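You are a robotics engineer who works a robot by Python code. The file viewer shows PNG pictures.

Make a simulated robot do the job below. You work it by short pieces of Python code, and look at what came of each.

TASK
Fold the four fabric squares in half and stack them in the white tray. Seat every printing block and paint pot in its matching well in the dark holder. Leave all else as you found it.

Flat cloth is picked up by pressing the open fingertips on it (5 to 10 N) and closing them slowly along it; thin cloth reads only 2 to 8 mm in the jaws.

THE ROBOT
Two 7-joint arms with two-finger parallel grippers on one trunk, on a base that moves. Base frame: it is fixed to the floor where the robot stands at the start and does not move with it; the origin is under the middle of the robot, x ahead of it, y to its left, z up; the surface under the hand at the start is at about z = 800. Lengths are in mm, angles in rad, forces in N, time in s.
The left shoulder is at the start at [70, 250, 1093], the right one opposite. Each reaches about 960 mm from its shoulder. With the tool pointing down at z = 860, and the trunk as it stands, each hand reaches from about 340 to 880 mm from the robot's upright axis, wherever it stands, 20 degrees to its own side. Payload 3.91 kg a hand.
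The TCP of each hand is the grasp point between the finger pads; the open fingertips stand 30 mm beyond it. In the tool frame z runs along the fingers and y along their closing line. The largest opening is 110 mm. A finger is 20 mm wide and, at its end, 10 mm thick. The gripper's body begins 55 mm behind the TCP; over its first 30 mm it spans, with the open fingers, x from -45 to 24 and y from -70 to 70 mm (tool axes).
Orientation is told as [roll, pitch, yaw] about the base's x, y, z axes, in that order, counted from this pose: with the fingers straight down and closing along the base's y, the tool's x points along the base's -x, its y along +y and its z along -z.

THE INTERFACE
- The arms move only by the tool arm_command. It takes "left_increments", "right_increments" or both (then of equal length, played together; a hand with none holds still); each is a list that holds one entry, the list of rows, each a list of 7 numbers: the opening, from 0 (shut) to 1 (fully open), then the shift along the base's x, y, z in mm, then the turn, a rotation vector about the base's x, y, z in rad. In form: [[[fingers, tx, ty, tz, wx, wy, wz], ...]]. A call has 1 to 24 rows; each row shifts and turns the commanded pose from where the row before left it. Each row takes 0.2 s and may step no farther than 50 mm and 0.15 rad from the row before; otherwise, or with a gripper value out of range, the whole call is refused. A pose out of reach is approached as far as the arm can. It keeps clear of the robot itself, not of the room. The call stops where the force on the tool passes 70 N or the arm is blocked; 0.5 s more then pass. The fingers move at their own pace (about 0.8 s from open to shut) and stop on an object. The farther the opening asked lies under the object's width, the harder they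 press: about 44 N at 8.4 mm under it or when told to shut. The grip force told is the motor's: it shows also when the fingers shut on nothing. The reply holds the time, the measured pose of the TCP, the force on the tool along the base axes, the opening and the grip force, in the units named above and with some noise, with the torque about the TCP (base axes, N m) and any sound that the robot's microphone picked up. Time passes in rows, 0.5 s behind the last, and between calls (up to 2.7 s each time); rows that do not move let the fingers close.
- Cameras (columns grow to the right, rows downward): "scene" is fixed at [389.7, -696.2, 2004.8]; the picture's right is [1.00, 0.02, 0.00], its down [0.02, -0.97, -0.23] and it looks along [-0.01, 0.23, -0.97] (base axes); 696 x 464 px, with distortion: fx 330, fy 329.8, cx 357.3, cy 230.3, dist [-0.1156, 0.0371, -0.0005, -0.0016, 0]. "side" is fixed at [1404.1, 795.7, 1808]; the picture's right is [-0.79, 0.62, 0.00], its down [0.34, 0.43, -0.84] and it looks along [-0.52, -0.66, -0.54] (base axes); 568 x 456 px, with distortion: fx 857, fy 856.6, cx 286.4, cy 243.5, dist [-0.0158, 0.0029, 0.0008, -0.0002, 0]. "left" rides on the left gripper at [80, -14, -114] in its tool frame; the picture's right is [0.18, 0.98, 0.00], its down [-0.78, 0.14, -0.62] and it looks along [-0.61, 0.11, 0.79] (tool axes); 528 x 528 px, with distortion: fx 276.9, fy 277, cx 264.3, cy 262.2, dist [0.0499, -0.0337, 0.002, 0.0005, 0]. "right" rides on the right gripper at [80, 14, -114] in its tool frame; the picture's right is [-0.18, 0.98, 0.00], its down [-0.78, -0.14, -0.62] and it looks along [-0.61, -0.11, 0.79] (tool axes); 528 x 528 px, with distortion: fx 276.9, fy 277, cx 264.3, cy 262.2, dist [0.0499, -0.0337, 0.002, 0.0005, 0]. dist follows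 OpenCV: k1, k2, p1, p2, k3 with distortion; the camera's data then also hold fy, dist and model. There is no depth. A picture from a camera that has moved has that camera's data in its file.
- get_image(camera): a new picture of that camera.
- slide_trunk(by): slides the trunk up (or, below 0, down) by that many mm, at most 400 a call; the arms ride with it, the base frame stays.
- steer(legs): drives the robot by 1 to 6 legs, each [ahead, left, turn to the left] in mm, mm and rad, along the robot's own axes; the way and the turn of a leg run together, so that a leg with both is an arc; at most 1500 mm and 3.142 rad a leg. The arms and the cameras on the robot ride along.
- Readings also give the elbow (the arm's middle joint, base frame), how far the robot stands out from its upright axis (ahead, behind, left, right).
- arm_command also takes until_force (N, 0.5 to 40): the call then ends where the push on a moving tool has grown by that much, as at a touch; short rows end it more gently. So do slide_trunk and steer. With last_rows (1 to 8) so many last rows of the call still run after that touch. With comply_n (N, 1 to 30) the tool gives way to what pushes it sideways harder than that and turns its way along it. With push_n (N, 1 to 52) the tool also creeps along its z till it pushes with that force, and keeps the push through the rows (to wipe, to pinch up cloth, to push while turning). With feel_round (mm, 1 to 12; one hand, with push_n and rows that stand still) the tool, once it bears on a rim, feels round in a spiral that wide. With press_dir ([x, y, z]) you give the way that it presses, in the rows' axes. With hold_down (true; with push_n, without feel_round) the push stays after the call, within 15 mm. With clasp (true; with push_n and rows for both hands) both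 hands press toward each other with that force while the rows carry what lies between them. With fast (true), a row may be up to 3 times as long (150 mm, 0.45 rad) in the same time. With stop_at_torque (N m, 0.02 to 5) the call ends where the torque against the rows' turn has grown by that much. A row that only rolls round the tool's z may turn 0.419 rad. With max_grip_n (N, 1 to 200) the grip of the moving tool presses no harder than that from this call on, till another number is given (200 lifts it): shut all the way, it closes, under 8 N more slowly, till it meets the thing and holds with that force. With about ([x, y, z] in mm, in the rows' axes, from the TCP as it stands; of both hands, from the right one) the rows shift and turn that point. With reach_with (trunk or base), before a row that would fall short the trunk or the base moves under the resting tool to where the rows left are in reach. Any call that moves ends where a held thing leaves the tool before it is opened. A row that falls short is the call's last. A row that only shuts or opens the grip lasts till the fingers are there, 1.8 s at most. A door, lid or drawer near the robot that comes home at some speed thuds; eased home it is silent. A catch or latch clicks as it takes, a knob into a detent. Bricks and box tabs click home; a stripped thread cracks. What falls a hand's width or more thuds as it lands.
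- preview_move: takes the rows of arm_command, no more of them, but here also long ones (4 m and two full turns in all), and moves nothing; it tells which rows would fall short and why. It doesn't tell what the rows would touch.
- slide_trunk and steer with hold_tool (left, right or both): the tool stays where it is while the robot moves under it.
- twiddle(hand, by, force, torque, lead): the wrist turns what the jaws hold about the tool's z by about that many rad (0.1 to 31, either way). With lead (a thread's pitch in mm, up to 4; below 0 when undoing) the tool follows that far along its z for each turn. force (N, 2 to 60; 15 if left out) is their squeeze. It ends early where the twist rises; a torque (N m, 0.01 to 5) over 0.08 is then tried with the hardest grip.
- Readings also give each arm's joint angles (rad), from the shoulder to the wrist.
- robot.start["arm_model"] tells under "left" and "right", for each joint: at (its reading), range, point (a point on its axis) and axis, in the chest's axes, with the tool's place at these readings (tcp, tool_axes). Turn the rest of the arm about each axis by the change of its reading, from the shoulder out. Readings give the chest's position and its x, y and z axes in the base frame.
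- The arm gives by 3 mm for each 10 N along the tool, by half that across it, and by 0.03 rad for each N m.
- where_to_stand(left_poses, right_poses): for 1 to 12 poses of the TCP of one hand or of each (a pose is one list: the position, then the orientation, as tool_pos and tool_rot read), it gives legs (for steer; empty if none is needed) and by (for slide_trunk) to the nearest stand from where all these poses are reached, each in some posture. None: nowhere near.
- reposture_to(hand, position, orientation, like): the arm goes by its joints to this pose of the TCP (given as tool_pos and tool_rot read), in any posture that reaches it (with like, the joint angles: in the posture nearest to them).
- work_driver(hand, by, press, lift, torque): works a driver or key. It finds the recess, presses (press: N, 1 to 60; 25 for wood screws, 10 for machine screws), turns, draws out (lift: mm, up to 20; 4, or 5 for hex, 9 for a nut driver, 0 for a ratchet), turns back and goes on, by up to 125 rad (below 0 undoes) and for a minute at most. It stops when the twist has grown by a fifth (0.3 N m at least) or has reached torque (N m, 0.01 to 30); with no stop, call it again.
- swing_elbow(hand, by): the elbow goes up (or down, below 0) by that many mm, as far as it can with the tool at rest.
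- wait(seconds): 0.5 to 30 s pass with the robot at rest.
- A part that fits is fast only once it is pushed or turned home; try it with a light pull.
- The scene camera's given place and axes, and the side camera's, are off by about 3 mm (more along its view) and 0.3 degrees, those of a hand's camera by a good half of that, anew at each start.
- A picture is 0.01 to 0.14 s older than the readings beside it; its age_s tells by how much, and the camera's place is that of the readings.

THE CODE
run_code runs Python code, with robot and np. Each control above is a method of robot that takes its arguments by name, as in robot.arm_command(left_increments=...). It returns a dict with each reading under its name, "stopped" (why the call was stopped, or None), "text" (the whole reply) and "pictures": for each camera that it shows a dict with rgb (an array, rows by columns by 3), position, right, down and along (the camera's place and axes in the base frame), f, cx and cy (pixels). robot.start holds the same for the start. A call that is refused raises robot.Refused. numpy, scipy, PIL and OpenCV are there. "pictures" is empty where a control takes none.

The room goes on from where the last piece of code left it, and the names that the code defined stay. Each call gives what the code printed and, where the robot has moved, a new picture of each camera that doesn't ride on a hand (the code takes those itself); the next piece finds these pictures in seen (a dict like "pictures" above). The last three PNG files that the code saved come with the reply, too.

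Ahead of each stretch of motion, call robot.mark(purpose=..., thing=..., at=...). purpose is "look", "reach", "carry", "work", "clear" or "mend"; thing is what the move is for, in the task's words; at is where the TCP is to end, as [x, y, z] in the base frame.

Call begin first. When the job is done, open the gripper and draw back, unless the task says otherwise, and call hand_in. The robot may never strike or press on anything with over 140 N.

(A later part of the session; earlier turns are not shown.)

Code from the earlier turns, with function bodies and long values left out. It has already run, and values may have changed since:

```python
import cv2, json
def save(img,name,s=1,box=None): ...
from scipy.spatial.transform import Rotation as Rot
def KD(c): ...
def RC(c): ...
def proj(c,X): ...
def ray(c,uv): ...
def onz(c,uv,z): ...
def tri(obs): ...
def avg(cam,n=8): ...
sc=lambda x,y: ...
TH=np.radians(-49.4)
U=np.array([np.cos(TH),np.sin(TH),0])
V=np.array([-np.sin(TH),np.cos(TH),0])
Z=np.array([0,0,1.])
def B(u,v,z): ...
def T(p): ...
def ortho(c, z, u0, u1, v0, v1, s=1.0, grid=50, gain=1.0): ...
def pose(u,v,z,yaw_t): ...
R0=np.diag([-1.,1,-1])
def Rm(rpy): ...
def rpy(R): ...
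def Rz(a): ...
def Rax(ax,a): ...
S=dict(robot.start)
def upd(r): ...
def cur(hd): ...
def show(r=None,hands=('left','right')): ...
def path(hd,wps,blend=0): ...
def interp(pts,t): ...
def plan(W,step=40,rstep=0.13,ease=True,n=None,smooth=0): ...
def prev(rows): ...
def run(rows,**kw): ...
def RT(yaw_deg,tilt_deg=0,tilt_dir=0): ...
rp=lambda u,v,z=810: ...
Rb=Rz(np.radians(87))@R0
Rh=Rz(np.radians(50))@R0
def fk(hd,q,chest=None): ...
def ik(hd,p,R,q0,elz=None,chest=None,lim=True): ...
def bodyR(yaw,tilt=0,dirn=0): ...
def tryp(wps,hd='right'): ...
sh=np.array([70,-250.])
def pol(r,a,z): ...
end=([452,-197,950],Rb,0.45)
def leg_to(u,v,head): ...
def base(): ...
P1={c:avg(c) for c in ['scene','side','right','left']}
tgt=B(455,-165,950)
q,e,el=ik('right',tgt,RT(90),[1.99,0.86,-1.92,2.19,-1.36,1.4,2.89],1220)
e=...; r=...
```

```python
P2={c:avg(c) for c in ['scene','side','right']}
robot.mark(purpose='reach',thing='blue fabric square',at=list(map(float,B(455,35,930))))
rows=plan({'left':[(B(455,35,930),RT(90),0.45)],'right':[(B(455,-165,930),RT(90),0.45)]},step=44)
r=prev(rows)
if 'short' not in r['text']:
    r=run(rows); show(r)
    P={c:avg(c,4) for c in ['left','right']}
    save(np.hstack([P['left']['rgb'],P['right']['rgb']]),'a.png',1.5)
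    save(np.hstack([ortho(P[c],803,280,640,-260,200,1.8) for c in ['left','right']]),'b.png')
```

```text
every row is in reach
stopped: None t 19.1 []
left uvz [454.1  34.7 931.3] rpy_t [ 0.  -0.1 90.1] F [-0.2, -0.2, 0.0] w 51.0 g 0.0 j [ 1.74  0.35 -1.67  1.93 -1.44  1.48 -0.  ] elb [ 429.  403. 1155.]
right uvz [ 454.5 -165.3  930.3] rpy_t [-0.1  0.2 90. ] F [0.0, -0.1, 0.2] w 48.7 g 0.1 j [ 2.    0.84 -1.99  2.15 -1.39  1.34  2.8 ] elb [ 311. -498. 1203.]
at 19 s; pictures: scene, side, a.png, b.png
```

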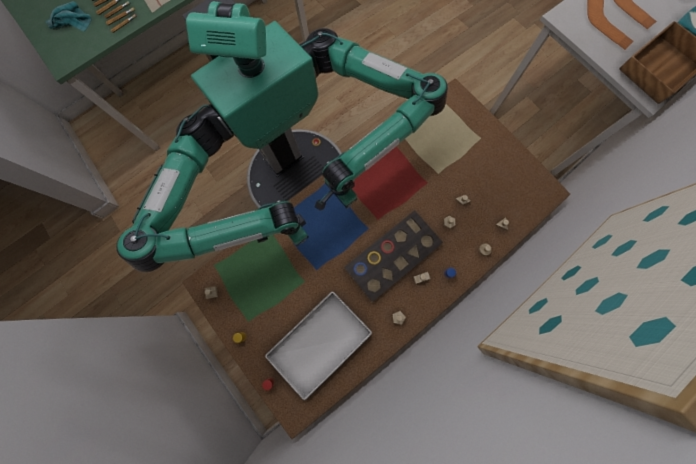

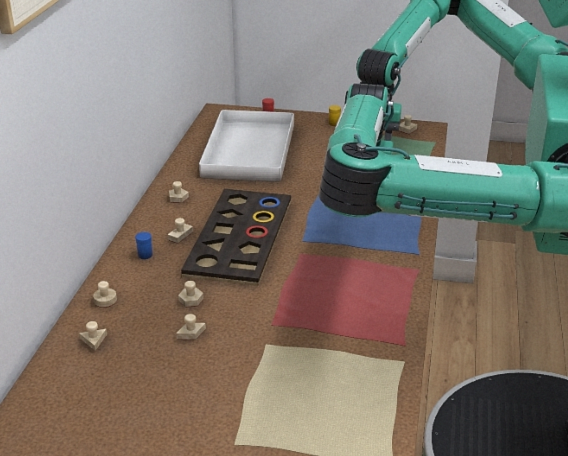

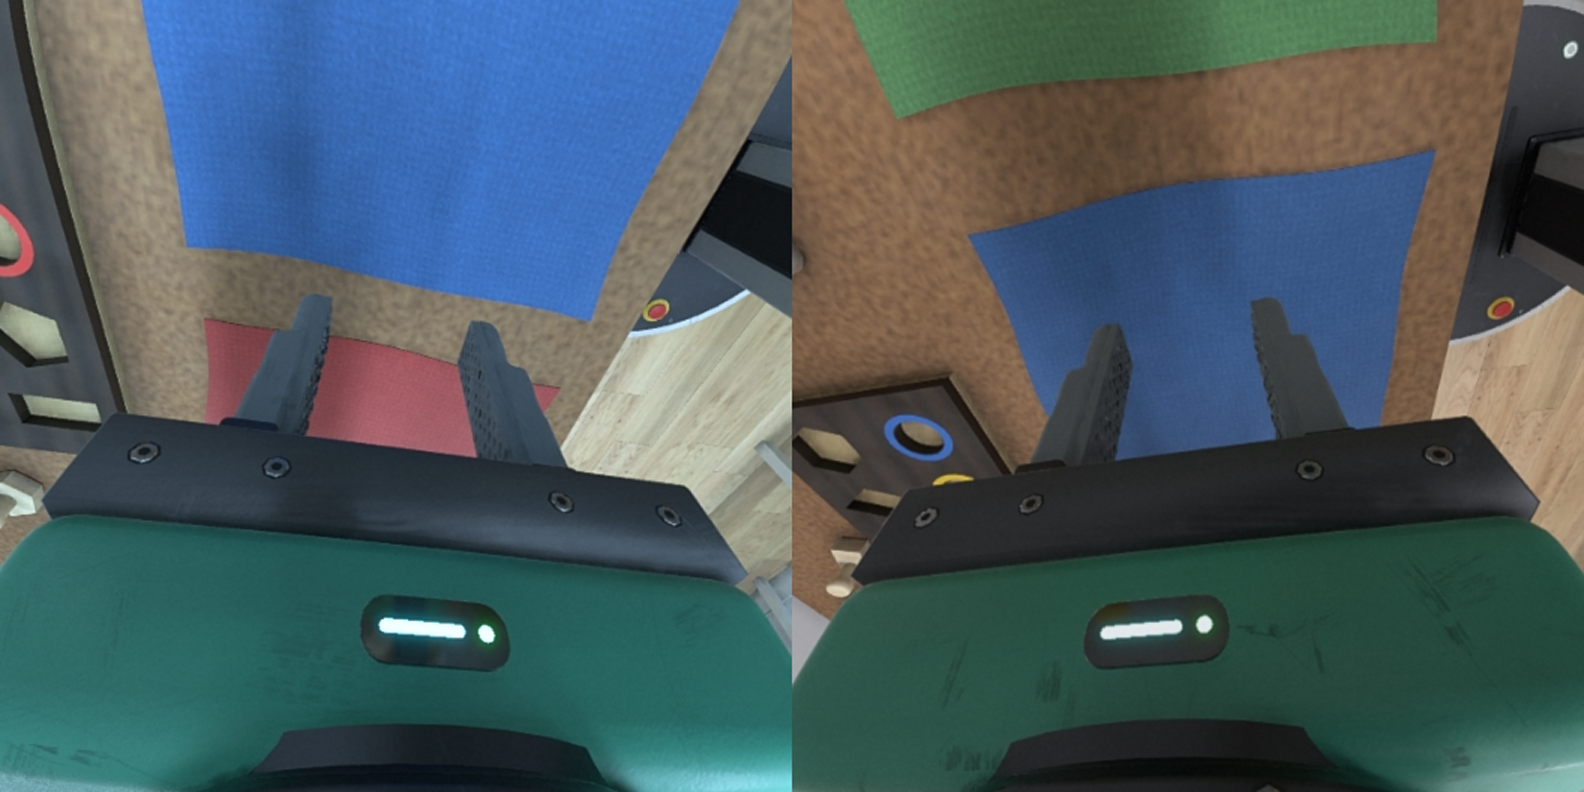

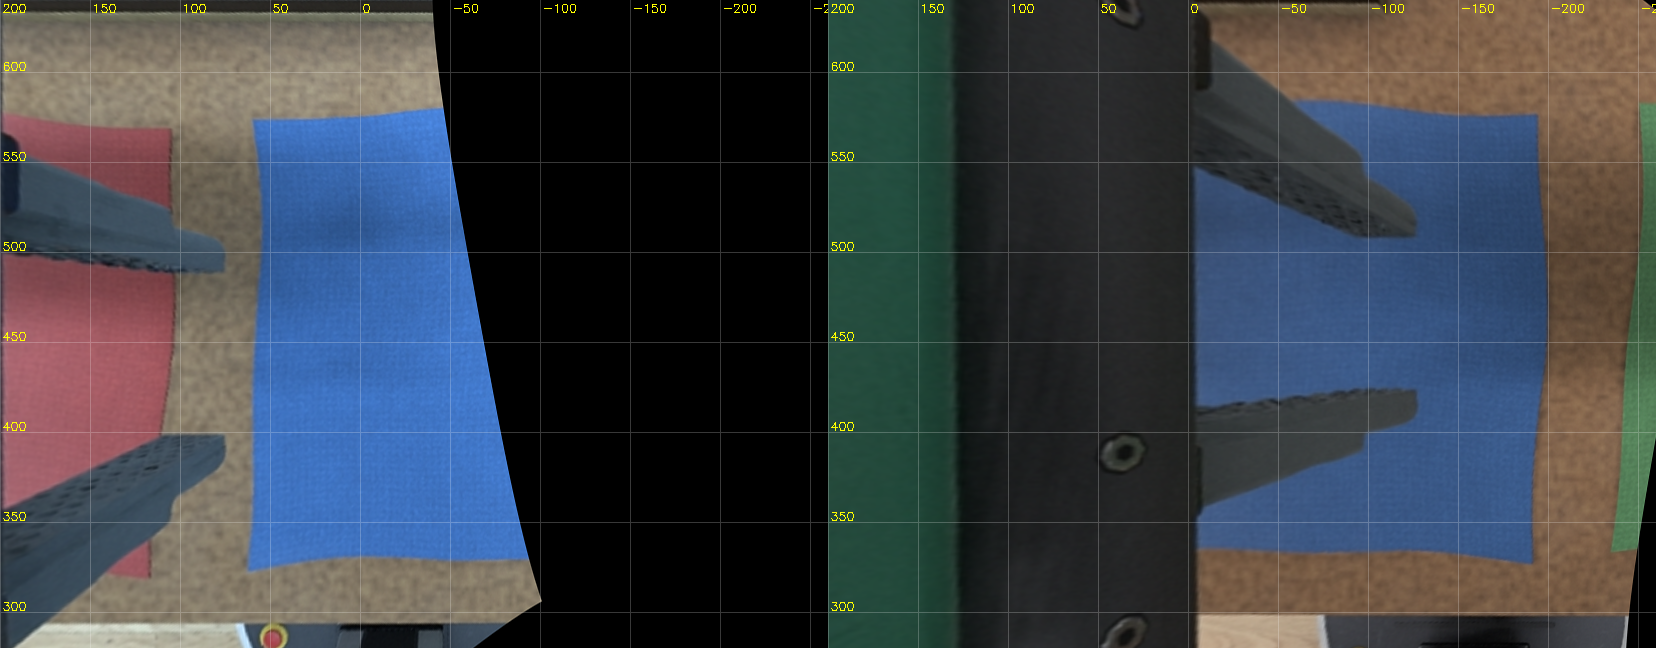

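```python
robot.mark(purpose='reach',thing='blue fabric square',at=list(map(float,B(450,35,832))))
r=run(plan({'left':[(B(450,35,846),RT(90),0.45)],'right':[(B(453,-173,846),RT(90),0.45)]},step=35)); show(r)
dn=[[0.45,0,0,-3,0,0,0]]*8
r=run({'left':dn,'right':dn},until_force=3); show(r); print(r['text'])
```

```text
stopped: None t 20.4 []
left uvz [449.5  35.  845.3] rpy_t [ 0.1 -0.2 90. ] F [-0.1, -0.1, 0.3] w 51.0 g 0.0 j [ 1.63  0.33 -1.78  1.93 -1.59  1.37  0.03] elb [ 435.  398. 1112.]
right uvz [ 453.  -173.2  846.1] rpy_t [ 0.  -0.3 90.1] F [-0.1, -0.3, 0.1] w 48.7 g 0.1 j [ 1.87  0.83 -2.09  2.15 -1.56  1.21  2.83] elb [ 323. -498. 1166.]
stopped: stopped in row 7 (right hand): the force on the tool changed by as much as was asked; the commanded pose now lies on the row's line, as far along as the tool got t 22.3 []
left uvz [450.2  35.1 830.6] rpy_t [ 0.2 -0.2 90. ] F [-0.2, -0.4, -0.2] w 49.0 g 0.7 j [ 1.61  0.33 -1.8   1.92 -1.61  1.36  0.03] elb [ 436.  397. 1103.]
right uvz [ 453.  -173.4  830.9] rpy_t [ 0.  -0.3 90.1] F [-0.1, 0.0, 0.9] w 48.7 g 0.0 j [ 1.84  0.83 -2.1   2.14 -1.59  1.2   2.84] elb [ 327. -496. 1158.]
time_s: 22.3
left_tool_pos: [319.6, -319.0, 830.6]
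left_tool_rot: [0.003, -0.004, 0.709]
left_wrist_force: [-0.2, -0.4, -0.2]
left_wrist_torque: [0.06, -0.02, 0.0]
left_width: 49.0
left_finger_force: 0.7
left_joint angles: [1.609, 0.326, -1.799, 1.922, -1.613, 1.358, 0.026]
left_elbow: [585.1, -72.2, 1103.2]
right_tool_pos: [163.1, -456.8, 830.9]
right_tool_rot: [0.0, -0.005, 0.71]
right_wrist_force: [-0.1, 0.0, 0.9]
right_wrist_torque: [0.0, 0.03, -0.02]
right_width: 48.7
right_finger_force: 0.0
right_joint angles: [1.838, 0.829, -2.096, 2.14, -1.593, 1.196, 2.838]
right_elbow: [-164.0, -570.9, 1157.9]
left joints allow a turn about the tool's z of: [2.967, -2.967]
right joints allow a turn about the tool's z of: [0.175, -5.76]
trunk travel left (down, up): [-528.0, 412.0]
robot x, y, heading: [20.6, 34.2, -0.861]
stands out: [530.0, 290.0, 430.0, 620.0]
chest position: [17.3, 34.6, 1092.1]
chest axes: [[0.6515, -0.7587, -0.0038], [0.7587, 0.6515, 0.0008], [0.0018, -0.0034, 1.0]]
stopped in row 7 (right hand): the force on the tool changed by as much as was asked; the commanded pose now lies on the row's line, as far along as the tool got
at 22 s; pictures: scene, side
```

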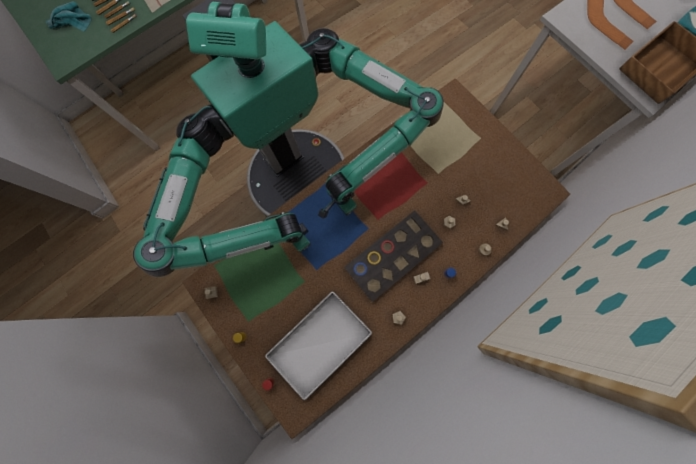

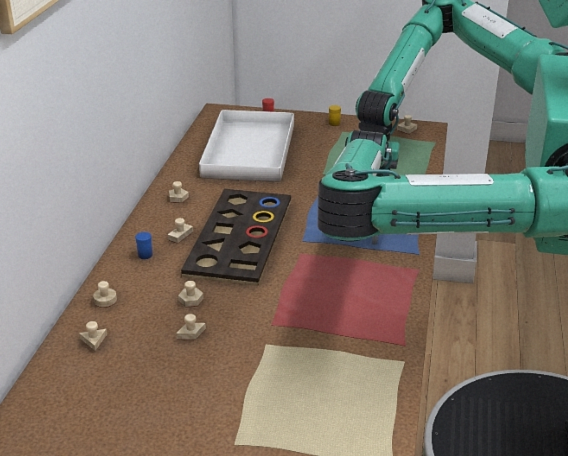

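```python
robot.mark(purpose='work',thing='blue fabric square',at=list(map(float,B(450,35,830))))
cl=[[0.45,0,0,0,0,0,0]]*4+[[float(g),0,0,0,0,0,0] for g in np.linspace(0.41,0,11)]+[[0,0,0,0,0,0,0]]
r=run({'left':cl,'right':cl},push_n=7); show(r)
def hands(name='a.png',s=1.5,n=3):
    global P
    P={c:avg(c,n) for c in ['left','right']}
    save(np.hstack([P['left']['rgb'],P['right']['rgb']]),name,s)
hands()
```

```text
stopped: stopped in row 13 (right hand): the held thing left the tool; the commanded pose is now the measured one t 27.2 []
left uvz [448.5  34.3 829. ] rpy_t [ 0.1  0.  89.9] F [-1.1, 0.2, 1.2] w 2.4 g 11.6 j [ 1.61  0.33 -1.8   1.93 -1.62  1.35  0.03] elb [ 435.  397. 1101.]
right uvz [ 453.4 -173.   831. ] rpy_t [ 0.   0.1 90.1] F [0.2, 0.1, 0.4] w 8.3 g 0.1 j [ 1.84  0.83 -2.09  2.14 -1.6   1.2   2.84] elb [ 328. -495. 1157.]
at 28 s; pictures: scene, side, a.png
```

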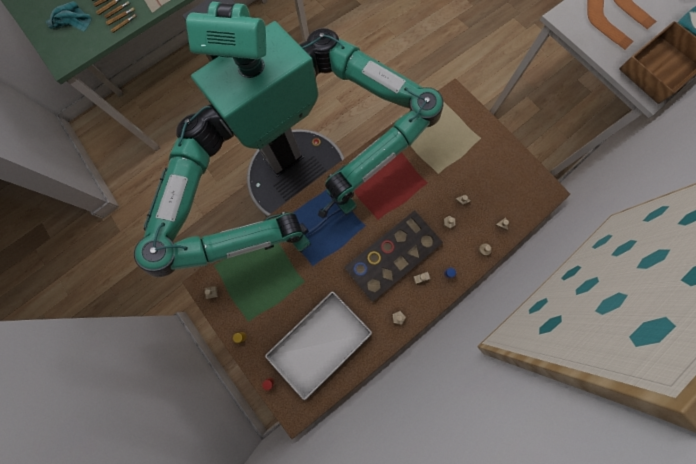

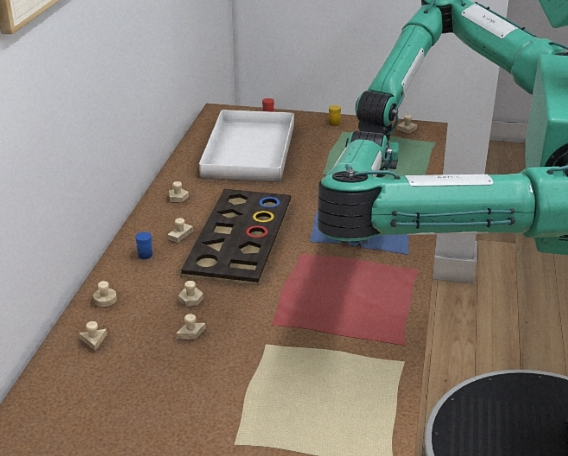

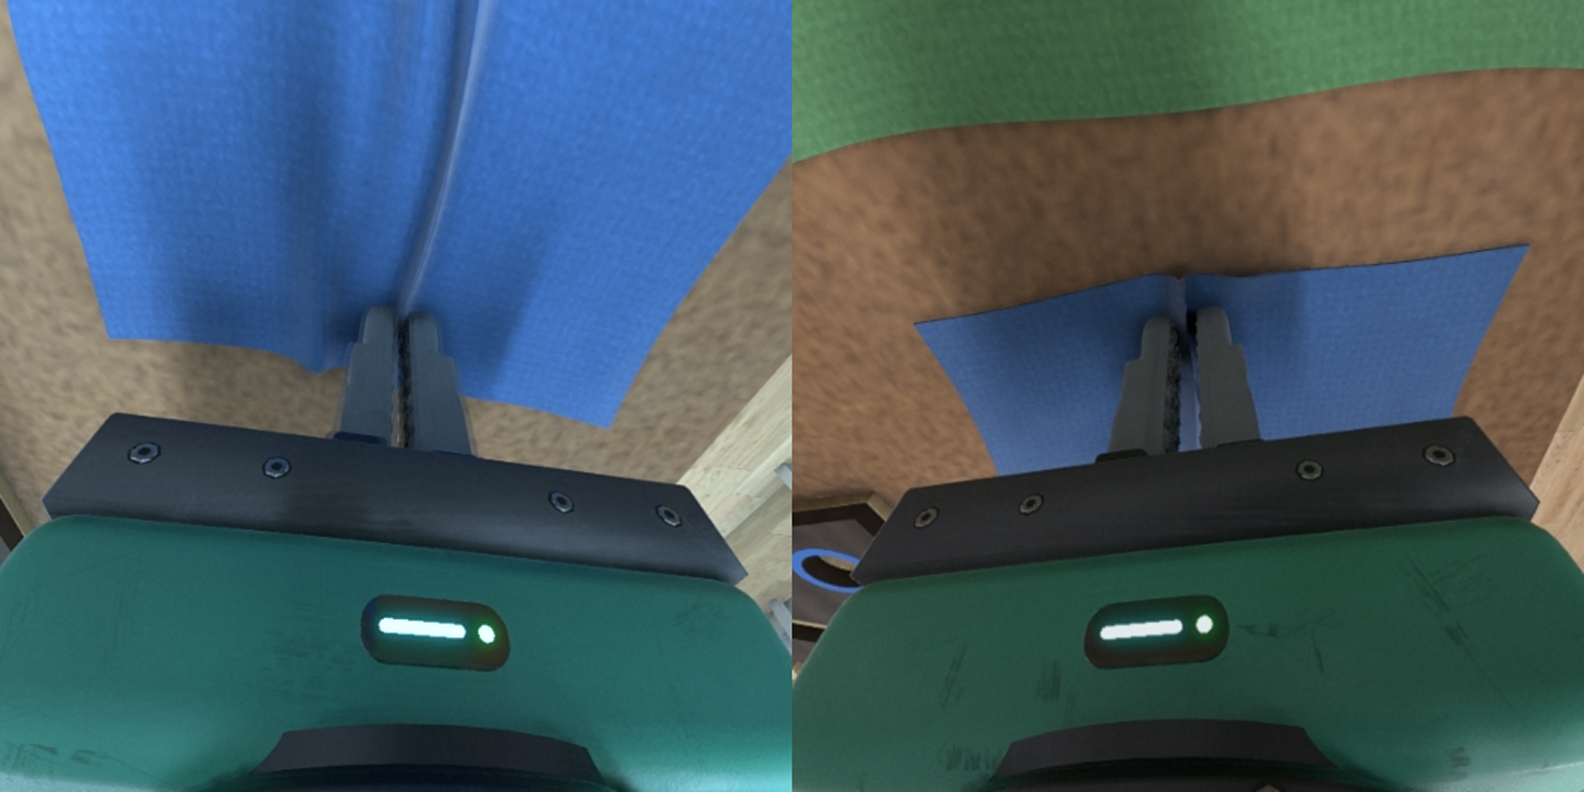

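```python
hands(n=6)
save(np.hstack([np.clip(P['left']['rgb'][130:330,170:350]*1.3,0,255).astype(np.uint8),np.clip(P['right']['rgb'][130:330,170:350]*1.7,0,255).astype(np.uint8)]),'a.png',4.5)
save(np.hstack([ortho(P[c],801,280,640,-260,120,2) for c in ['left','right']]),'b.png')
```

```text
at 28 s; pictures: a.png, b.png
```

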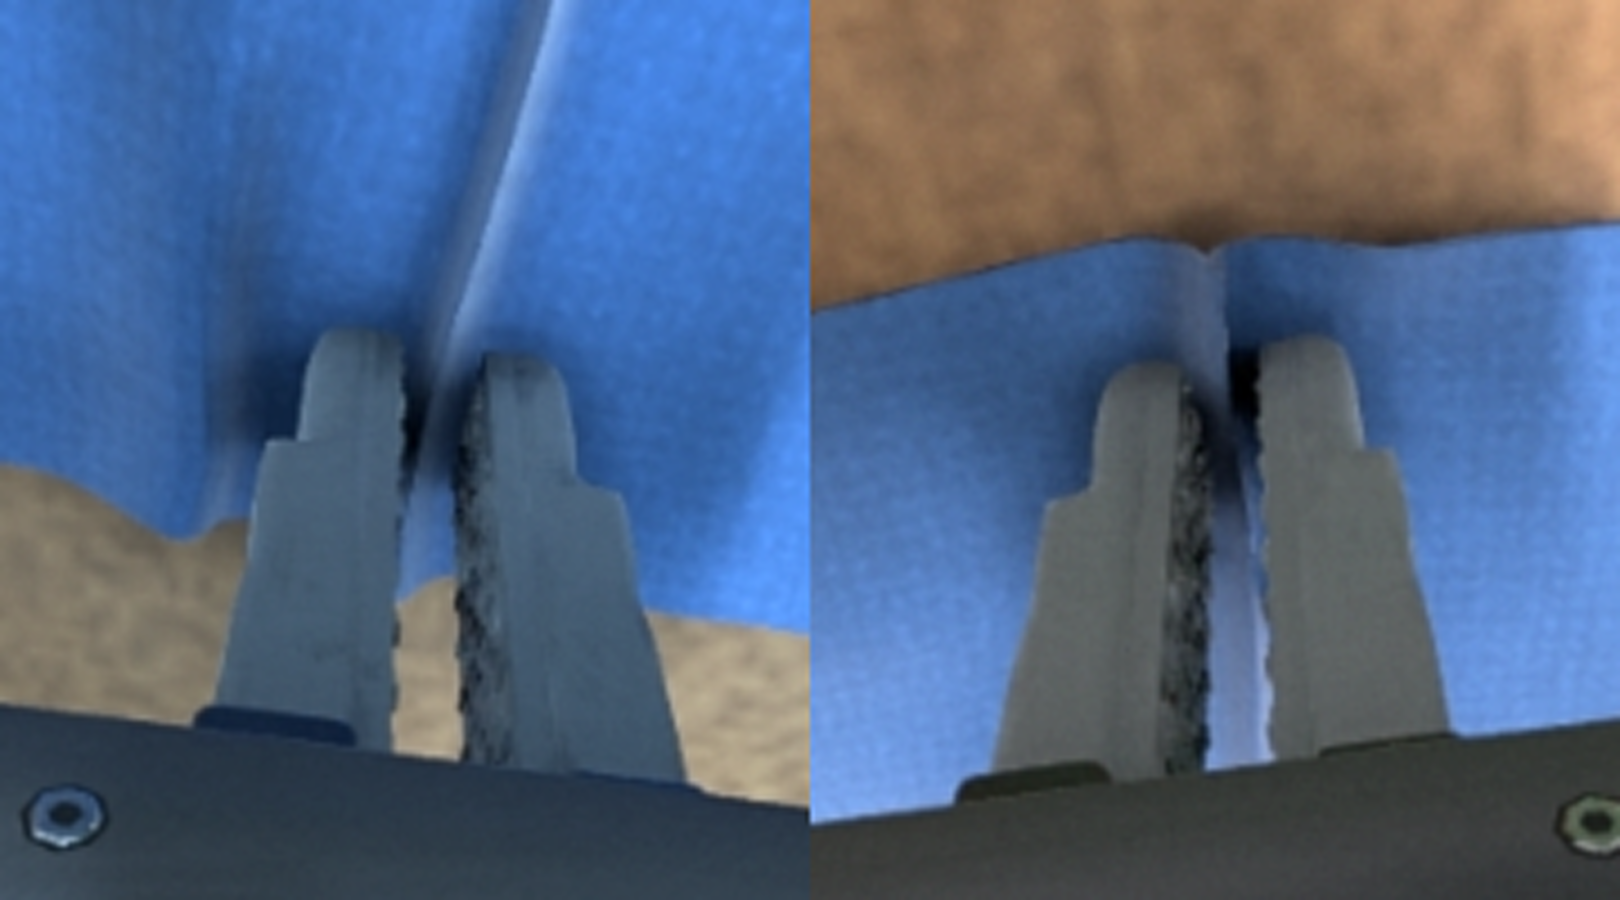

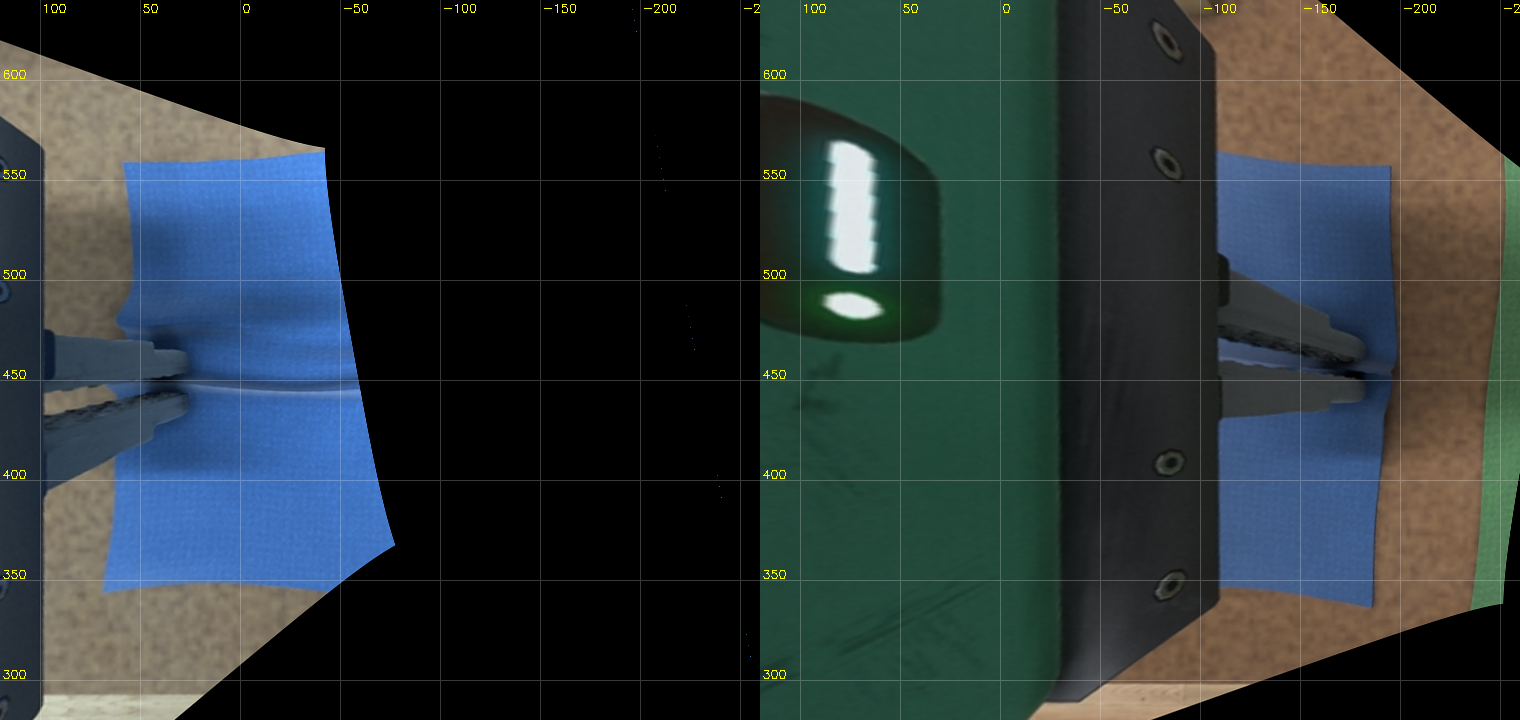

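```python
robot.mark(purpose='mend',thing='blue fabric square',at=list(map(float,B(450,35,830))))
def still(g,n): return [[float(g),0,0,0,0,0,0] for _ in range(n)]
def ramp(a,b,n): return [[float(g),0,0,0,0,0,0] for g in np.linspace(a,b,n+1)[1:]]
def ft():
    for hd in('left','right'): print(hd,'F',T(np.array(S[hd+'_wrist_force'])).round(1),'M',T(np.array(S[hd+'_wrist_torque'])).round(3))
op=still(0.08,5)+ramp(0.08,0.45,10)+still(0.45,3)
r=run({'left':op,'right':op},push_n=8); show(r); ft()
hands()
save(np.hstack([ortho(P[c],801,280,640,-260,120,2) for c in ['left','right']]),'b.png')
print(r['text'][-500:])
```

```text
stopped: None t 31.5 []
left uvz [450.5  34.4 828.8] rpy_t [ 0.   0.  89.8] F [2.6, -3.2, 8.2] w 48.9 g 0.0 j [ 1.6   0.33 -1.8   1.92 -1.62  1.35  0.02] elb [ 435.  397. 1100.]
right uvz [ 455.1 -172.4  830.8] rpy_t [-0.4  0.1 90.3] F [1.4, -2.7, 9.6] w 49.3 g 0.0 j [ 1.83  0.82 -2.09  2.13 -1.6   1.2   2.84] elb [ 329. -495. 1156.]
left F [ 4.1 -0.1  8.2] M [ 0.142  0.089 -0.04 ]
right F [ 3.  -0.7  9.6] M [-0.082  0.15   0.02 ]
e: 0.0
right_joint angles: [1.831, 0.824, -2.089, 2.135, -1.604, 1.203, 2.84]
right_elbow: [-162.0, -571.8, 1156.0]
left joints allow a turn about the tool's z of: [2.967, -2.967]
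right joints allow a turn about the tool's z of: [0.175, -5.76]
trunk travel left (down, up): [-527.0, 413.0]
robot x, y, heading: [20.6, 34.3, -0.861]
stands out: [530.0, 290.0, 430.0, 610.0]
chest position: [17.2, 34.8, 1092.3]
chest axes: [[0.6515, -0.7587, -0.0036], [0.7587, 0.6515, 0.0006], [0.0019, -0.0031, 1.0]]
at 32 s; pictures: scene, side, a.png, b.png
```

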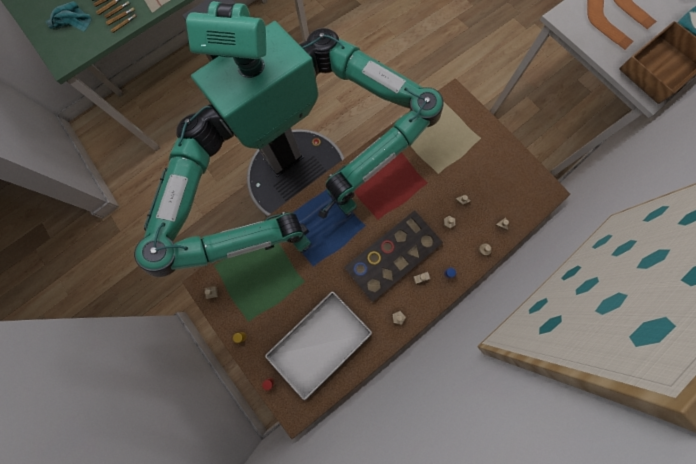

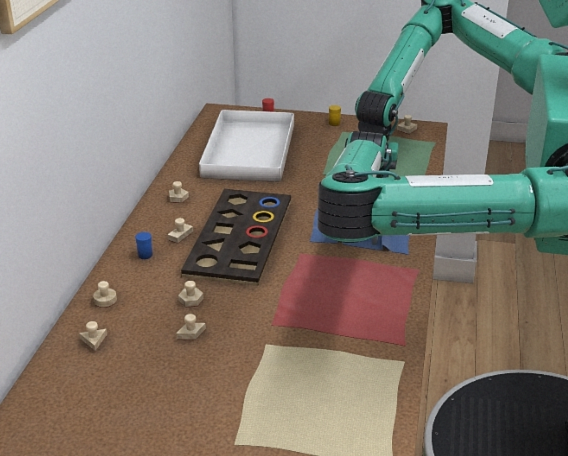

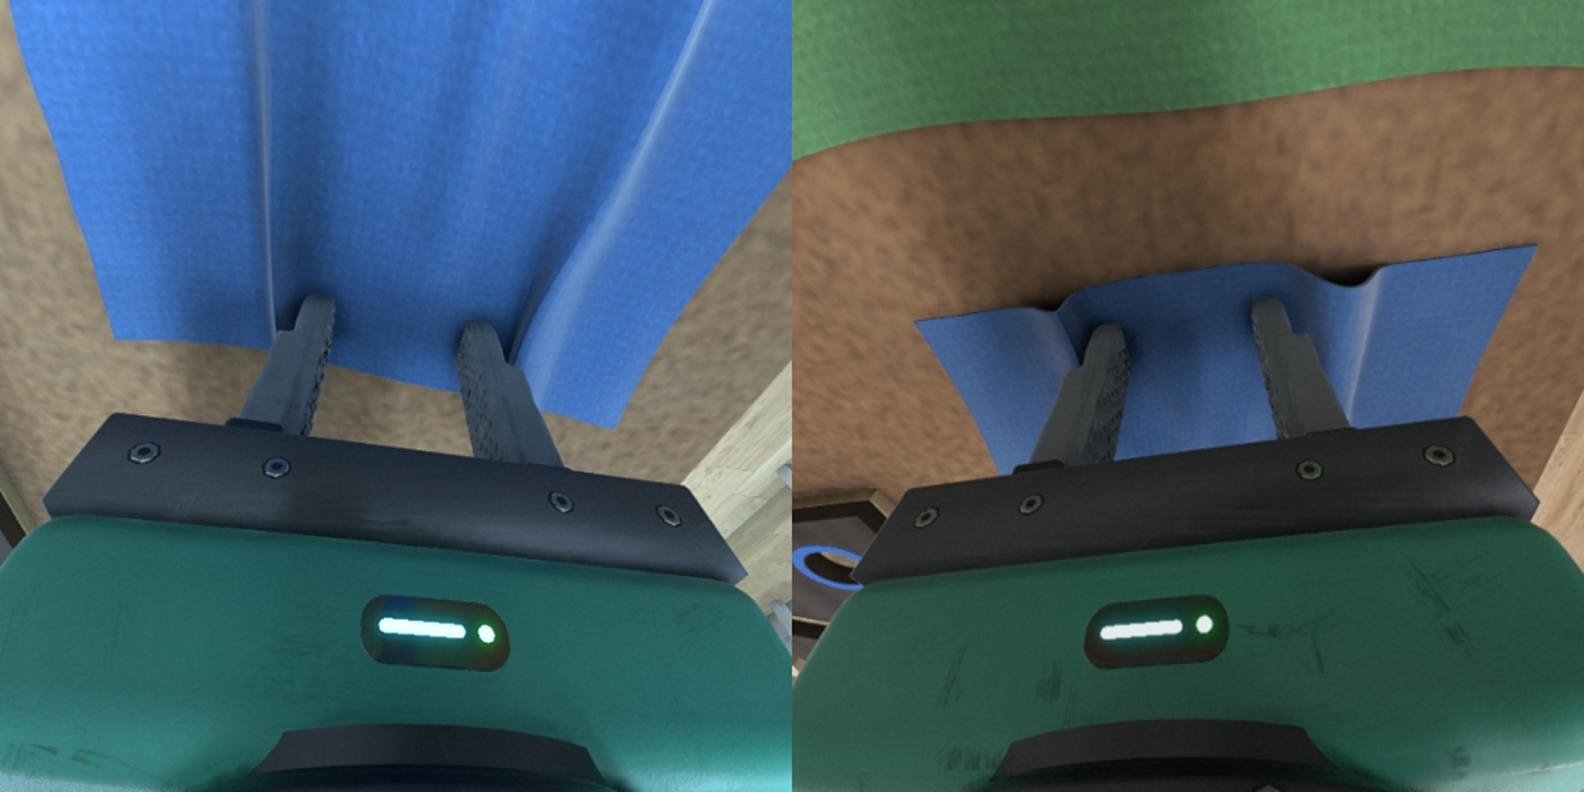

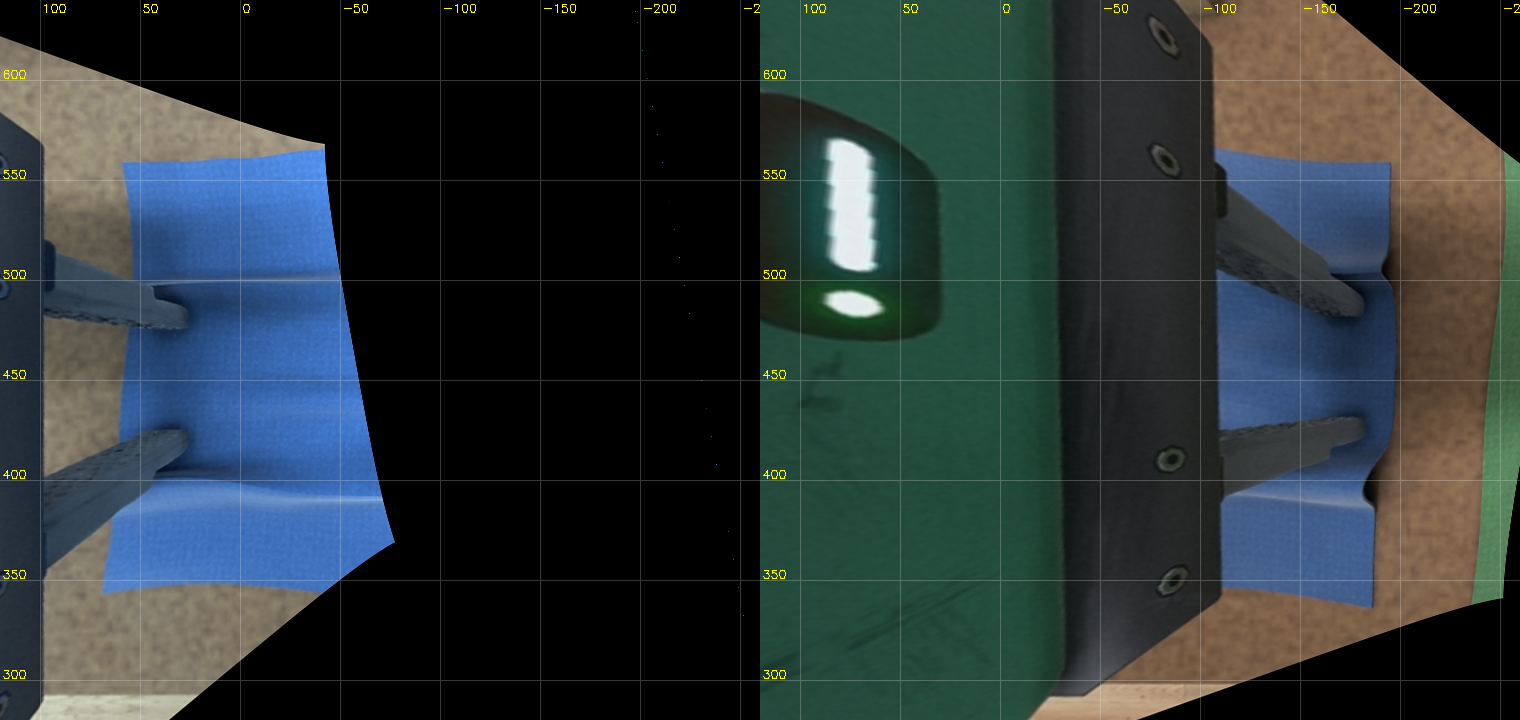

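```python
hands(n=10)
Pn=dict(P)
def hp(im,s1=1.2,s2=7):
    g=im.astype(np.float32).sum(2); return cv2.GaussianBlur(g,(0,0),s1)/cv2.GaussianBlur(g,(0,0),s2)-1
s=3
def match(c0,c1,box,z0=801,z1=801,m=22):
    u0,u1,v0,v1=box
    a=hp(ortho(c0,z0,u0-m,u1+m,v0-8,v1+8,s,0),1.8,8); b=hp(ortho(c1,z1,u0,u1,v0,v1,s,0),1.8,8)
    cc=cv2.matchTemplate(a,b,cv2.TM_CCOEFF_NORMED); out=[]
    for k in range(3):
        y,x=np.unravel_index(cc.argmax(),cc.shape); out.append((round(float(cc.max()),2),round(y/s-m,1),round(x/s-8,1))); cc[max(0,y-4):y+5,max(0,x-4):x+5]=-1
    return out  # (score, shift_u, shift_v) of the material since c0
for box in [(425,480,-192,-120),(435,480,-170,-120)]: print('right',match(P2['right'],Pn['right'],box))
for box in [(350,380,-180,-120),(515,550,-190,-120)]: print('right outer',match(P2['right'],Pn['right'],box))
for box in [(420,480,-55,15),(425,475,-20,45)]: print('left',match(P2['right'],Pn['left'],box))
save(np.hstack([ortho(P2['right'],801,300,600,-220,80,2.6,gain=1.6),ortho(Pn['right'],801,300,600,-220,-70,2.6,gain=1.6),ortho(Pn['left'],801,300,600,-70,80,2.6)]),'a.png')
```

```text
right [(0.11, np.float64(-6.7), np.float64(0.7)), (0.1, np.float64(-2.3), np.float64(4.3)), (0.09, np.float64(-15.3), np.float64(5.0))]
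right [(0.23, np.float64(-6.7), np.float64(0.7)), (0.13, np.float64(17.0), np.float64(-1.3)), (0.13, np.float64(-19.0), np.float64(-2.7))]
right outer [(0.75, np.float64(11.7), np.float64(3.7)), (0.3, np.float64(4.0), np.float64(3.7)), (0.3, np.float64(-21.0), np.float64(-4.0))]
right outer [(0.13, np.float64(10.3), np.float64(1.3)), (0.13, np.float64(-18.0), np.float64(-0.7)), (0.12, np.float64(2.3), np.float64(0.7))]
left [(0.2, np.float64(-4.0), np.float64(5.7)), (0.13, np.float64(-8.3), np.float64(-7.0)), (0.13, np.float64(-1.3), np.float64(-7.0))]
left [(0.08, np.float64(-22.0), np.float64(8.0)), (0.08, np.float64(-3.3), np.float64(8.0)), (0.08, np.float64(4.7), np.float64(8.0))]
at 32 s; pictures: a.png
```

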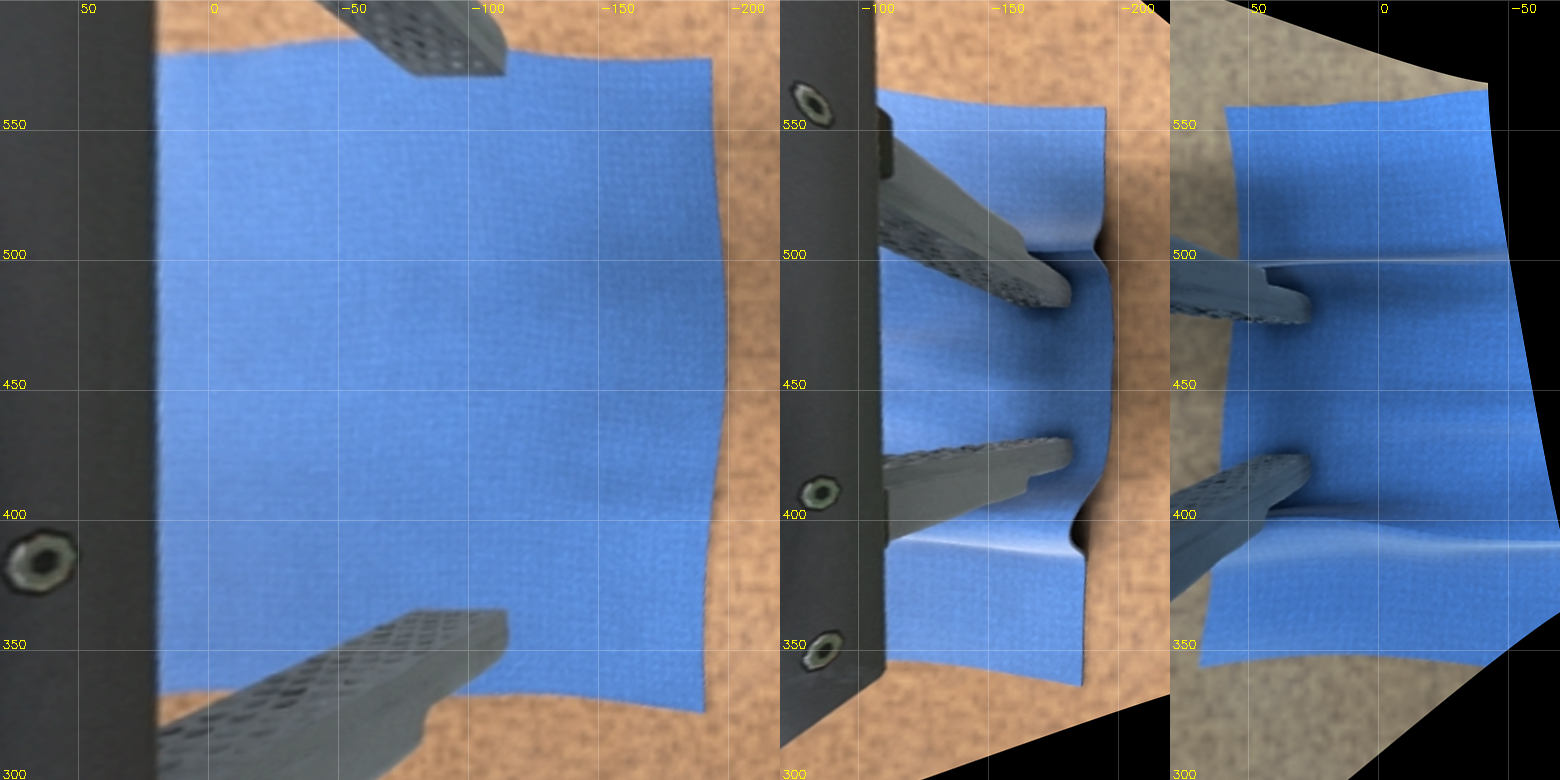

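```python
def match2(c0,c1,uc,vc,hu=20,hv=18,m=20,z=801,angs=np.arange(-6,6.1,1.5)):
    a=np.clip(hp(ortho(c0,z,uc-hu-m,uc+hu+m,vc-hv-m,vc+hv+m,s,0),1.5,7),-.05,.05)
    b0=np.clip(hp(ortho(c1,z,uc-hu-5,uc+hu+5,vc-hv-5,vc+hv+5,s,0),1.5,7),-.05,.05); best=[]
    for an in angs:
        b=cv2.warpAffine(b0,cv2.getRotationMatrix2D((b0.shape[1]/2,b0.shape[0]/2),float(an),1),b0.shape[::-1])[5*s:-5*s,5*s:-5*s]
        cc=cv2.matchTemplate(a,b,cv2.TM_CCOEFF_NORMED); y,x=np.unravel_index(cc.argmax(),cc.shape)
        best.append((round(float(cc.max()),2),float(an),round(float(y/s-m),1),round(float(x/s-m),1)))
    return sorted(best)[-1]
for vc in (-180,-160,-140,-122): print('right',vc,match2(P2['right'],Pn['right'],456,vc,20,12))
for vc in (-40,-20,0,15,35): print('left',vc,match2(P2['right'],Pn['left'],451,vc,20,12))
```

```text
right -180 (0.71, 0.0, -6.7, 0.7)
right -160 (0.62, 0.0, -7.0, 0.7)
right -140 (0.29, 0.0, -6.3, 1.7)
right -122 (0.24, 3.0, -4.7, 1.7)
left -40 (0.41, 1.5, -6.3, 5.3)
left -20 (0.45, 1.5, -4.7, 6.0)
left 0 (0.6, 3.0, -3.7, 6.0)
left 15 (0.36, 3.0, -7.0, 14.0)
left 35 (0.19, -6.0, -16.0, -6.0)
at 32 s; pictures: none, as the robot has not moved
```

```python
def vplane(c,v,u0,u1,z0,z1,s=6,gain=1.5,grid=10):
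    us=u1-np.arange(int((u1-u0)*s))/s; zs=z1-np.arange(int((z1-z0)*s))/s
    zz,uu=np.meshgrid(zs,us,indexing='ij'); X=uu[...,None]*U+v*V+zz[...,None]*Z
    m=proj(c,X).astype(np.float32); im=np.clip(cv2.remap(c['rgb'],m[...,0],m[...,1],cv2.INTER_CUBIC)*float(gain),0,255).astype(np.uint8)
    for u in range(int(np.ceil(u0/grid))*grid,int(u1),grid):
        x=int((u1-u)*s); cv2.line(im,(x,0),(x,8),(255,255,0),1)
        if u%20==0: cv2.putText(im,str(u),(x-12,22),0,0.4,(255,255,0),1)
    for z in range(int(np.ceil(z0/grid))*grid,int(z1),grid):
        y=int((z1-z)*s); cv2.line(im,(0,y),(8,y),(255,255,0),1); cv2.putText(im,str(z),(10,y+4),0,0.4,(255,255,0),1)
    return im
save(np.clip(Pn['right']['rgb'][140:330,70:510]*1.6,0,255).astype(np.uint8),'a.png',3.6)
save(np.vstack([vplane(Pn['right'],-196,320,580,780,850),vplane(Pn['right'],-189,320,580,780,850)]),'b.png')
sd=avg('side',8); save(sd['rgb'][215:265,295:425],'c.png',10)
```

```text
at 32 s; pictures: a.png, b.png, c.png
```

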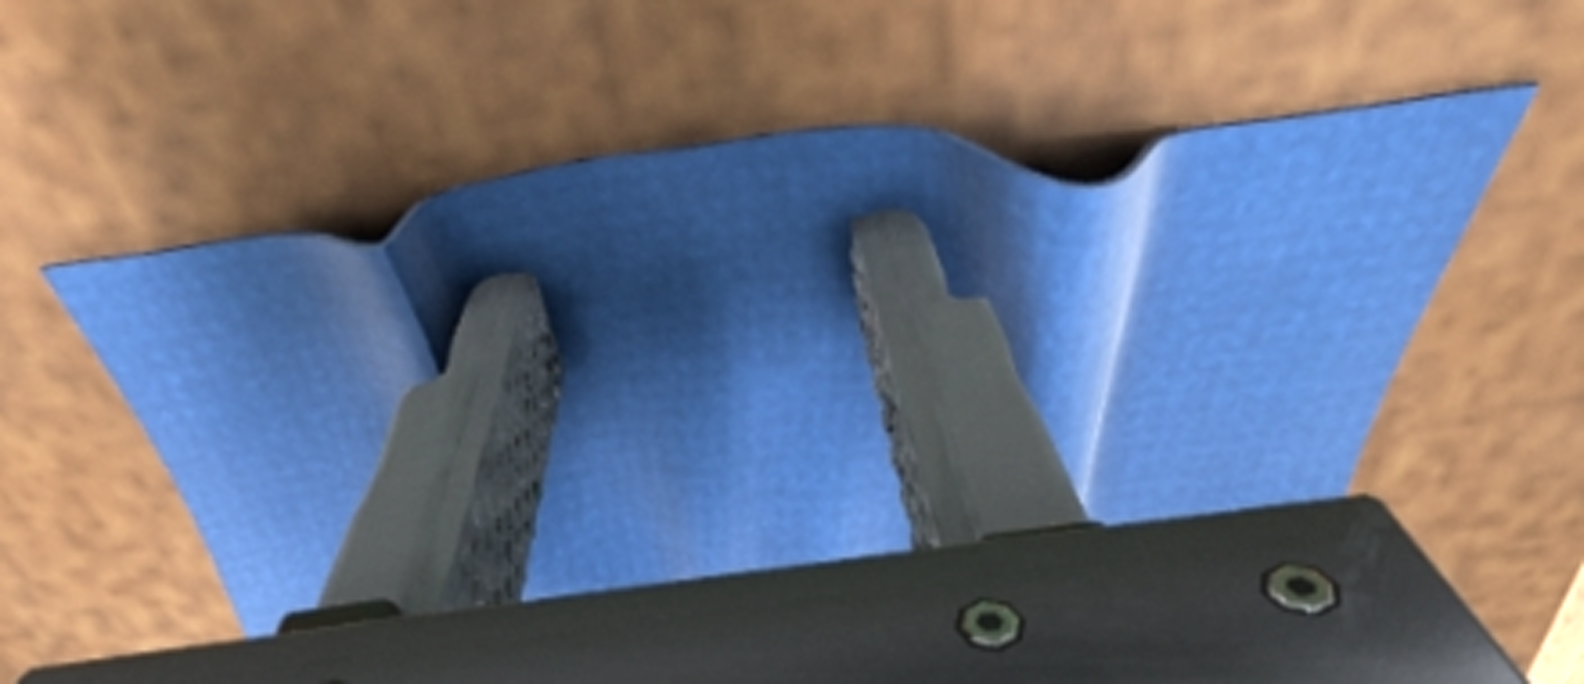

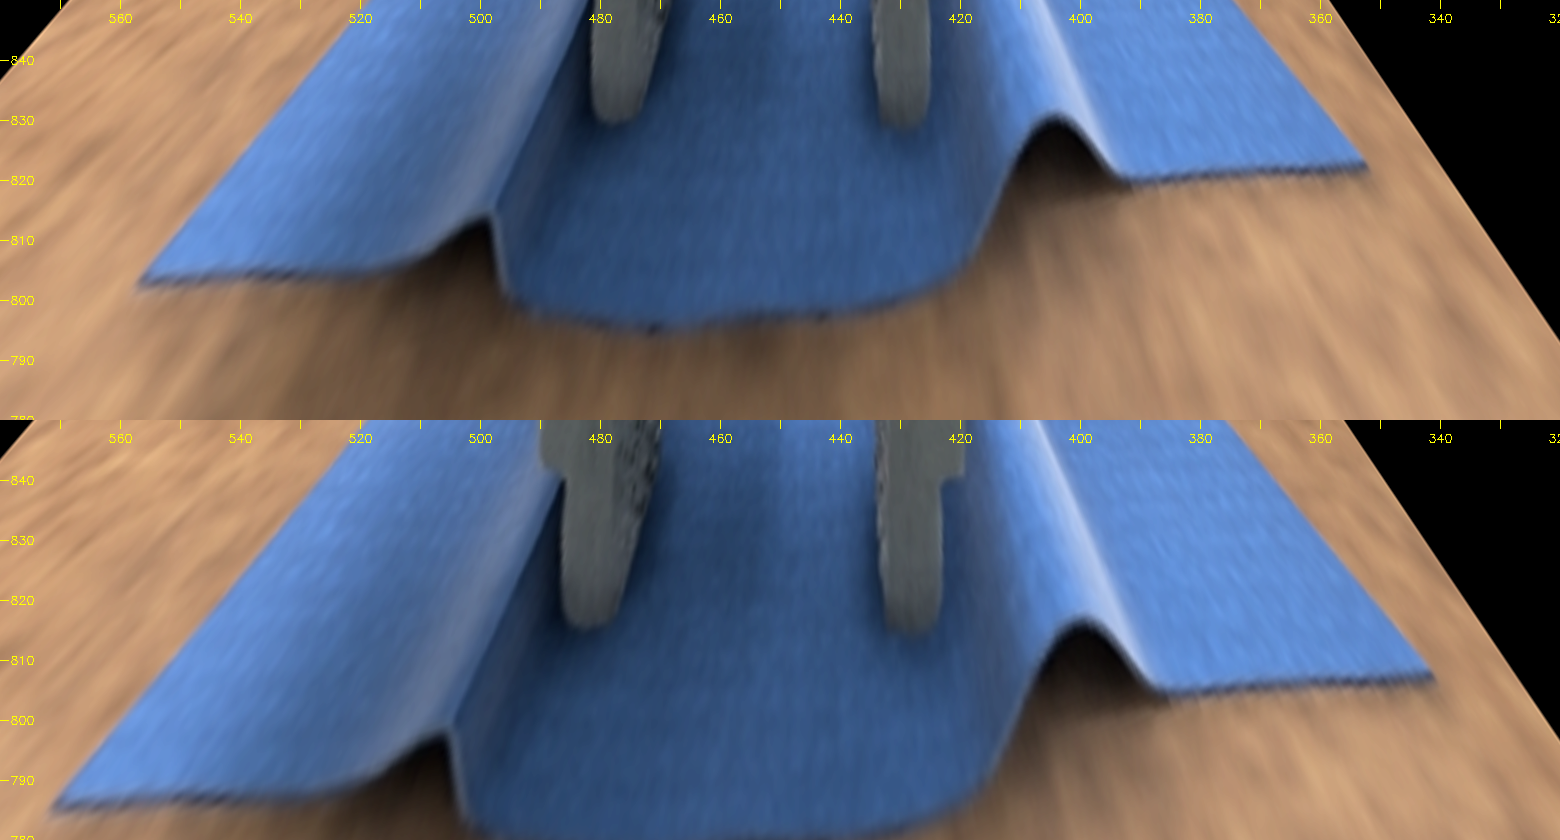

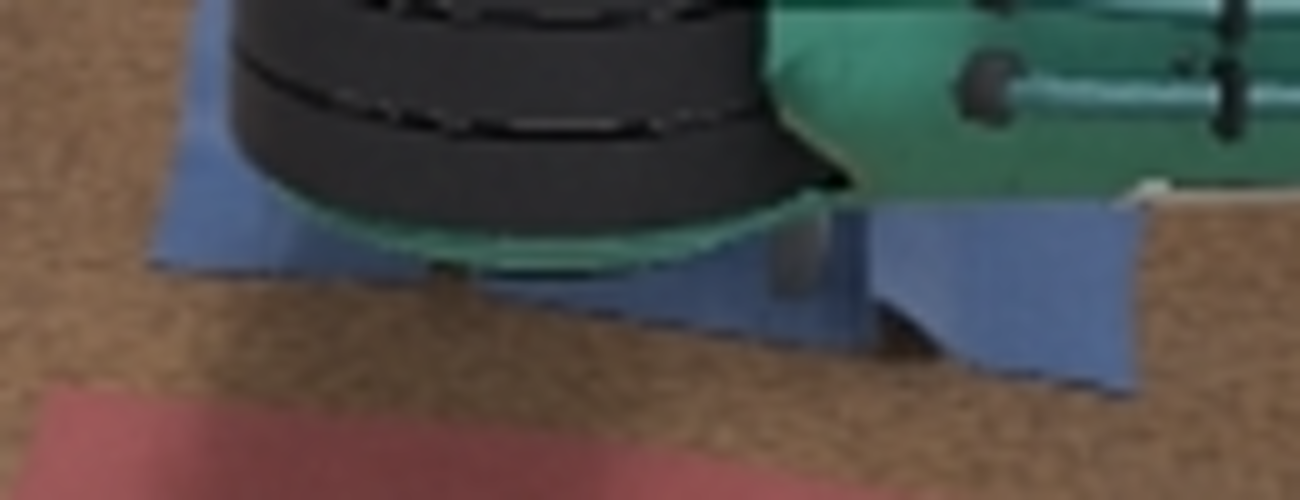

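```python
def row(g,du=0,dv=0,dz=0,w=(0,0,0)): return [float(g)]+list(map(float,B(du,dv,dz)))+list(map(float,w))
robot.mark(purpose='mend',thing='blue fabric square',at=list(map(float,B(446.5,-173,831))))
r=run({'right':[row(.45,0,0,6),row(.45,-4,0,1),row(.45,-4,0,-1),row(.45,0,0,-2)]}); show(r); ft()
```

```text
stopped: None t 32.6 []
left uvz [450.5  34.4 828.8] rpy_t [ 0.   0.  89.8] F [2.7, -2.1, 8.9] w 49.0 g 0.1 j [ 1.6   0.33 -1.8   1.92 -1.62  1.36  0.02] elb [ 435.  397. 1100.]
right uvz [ 445.4 -172.5  831.3] rpy_t [-0.3  0.1 90.2] F [-0.3, 0.1, 0.2] w 49.8 g 0.0 j [ 1.83  0.83 -2.09  2.16 -1.61  1.21  2.86] elb [ 326. -498. 1156.]
left F [3.4 0.7 8.9] M [ 0.11   0.143 -0.04 ]
right F [-0.3 -0.2  0.2] M [ 0.001 -0.014 -0.01 ]
at 33 s; pictures: scene, side
```

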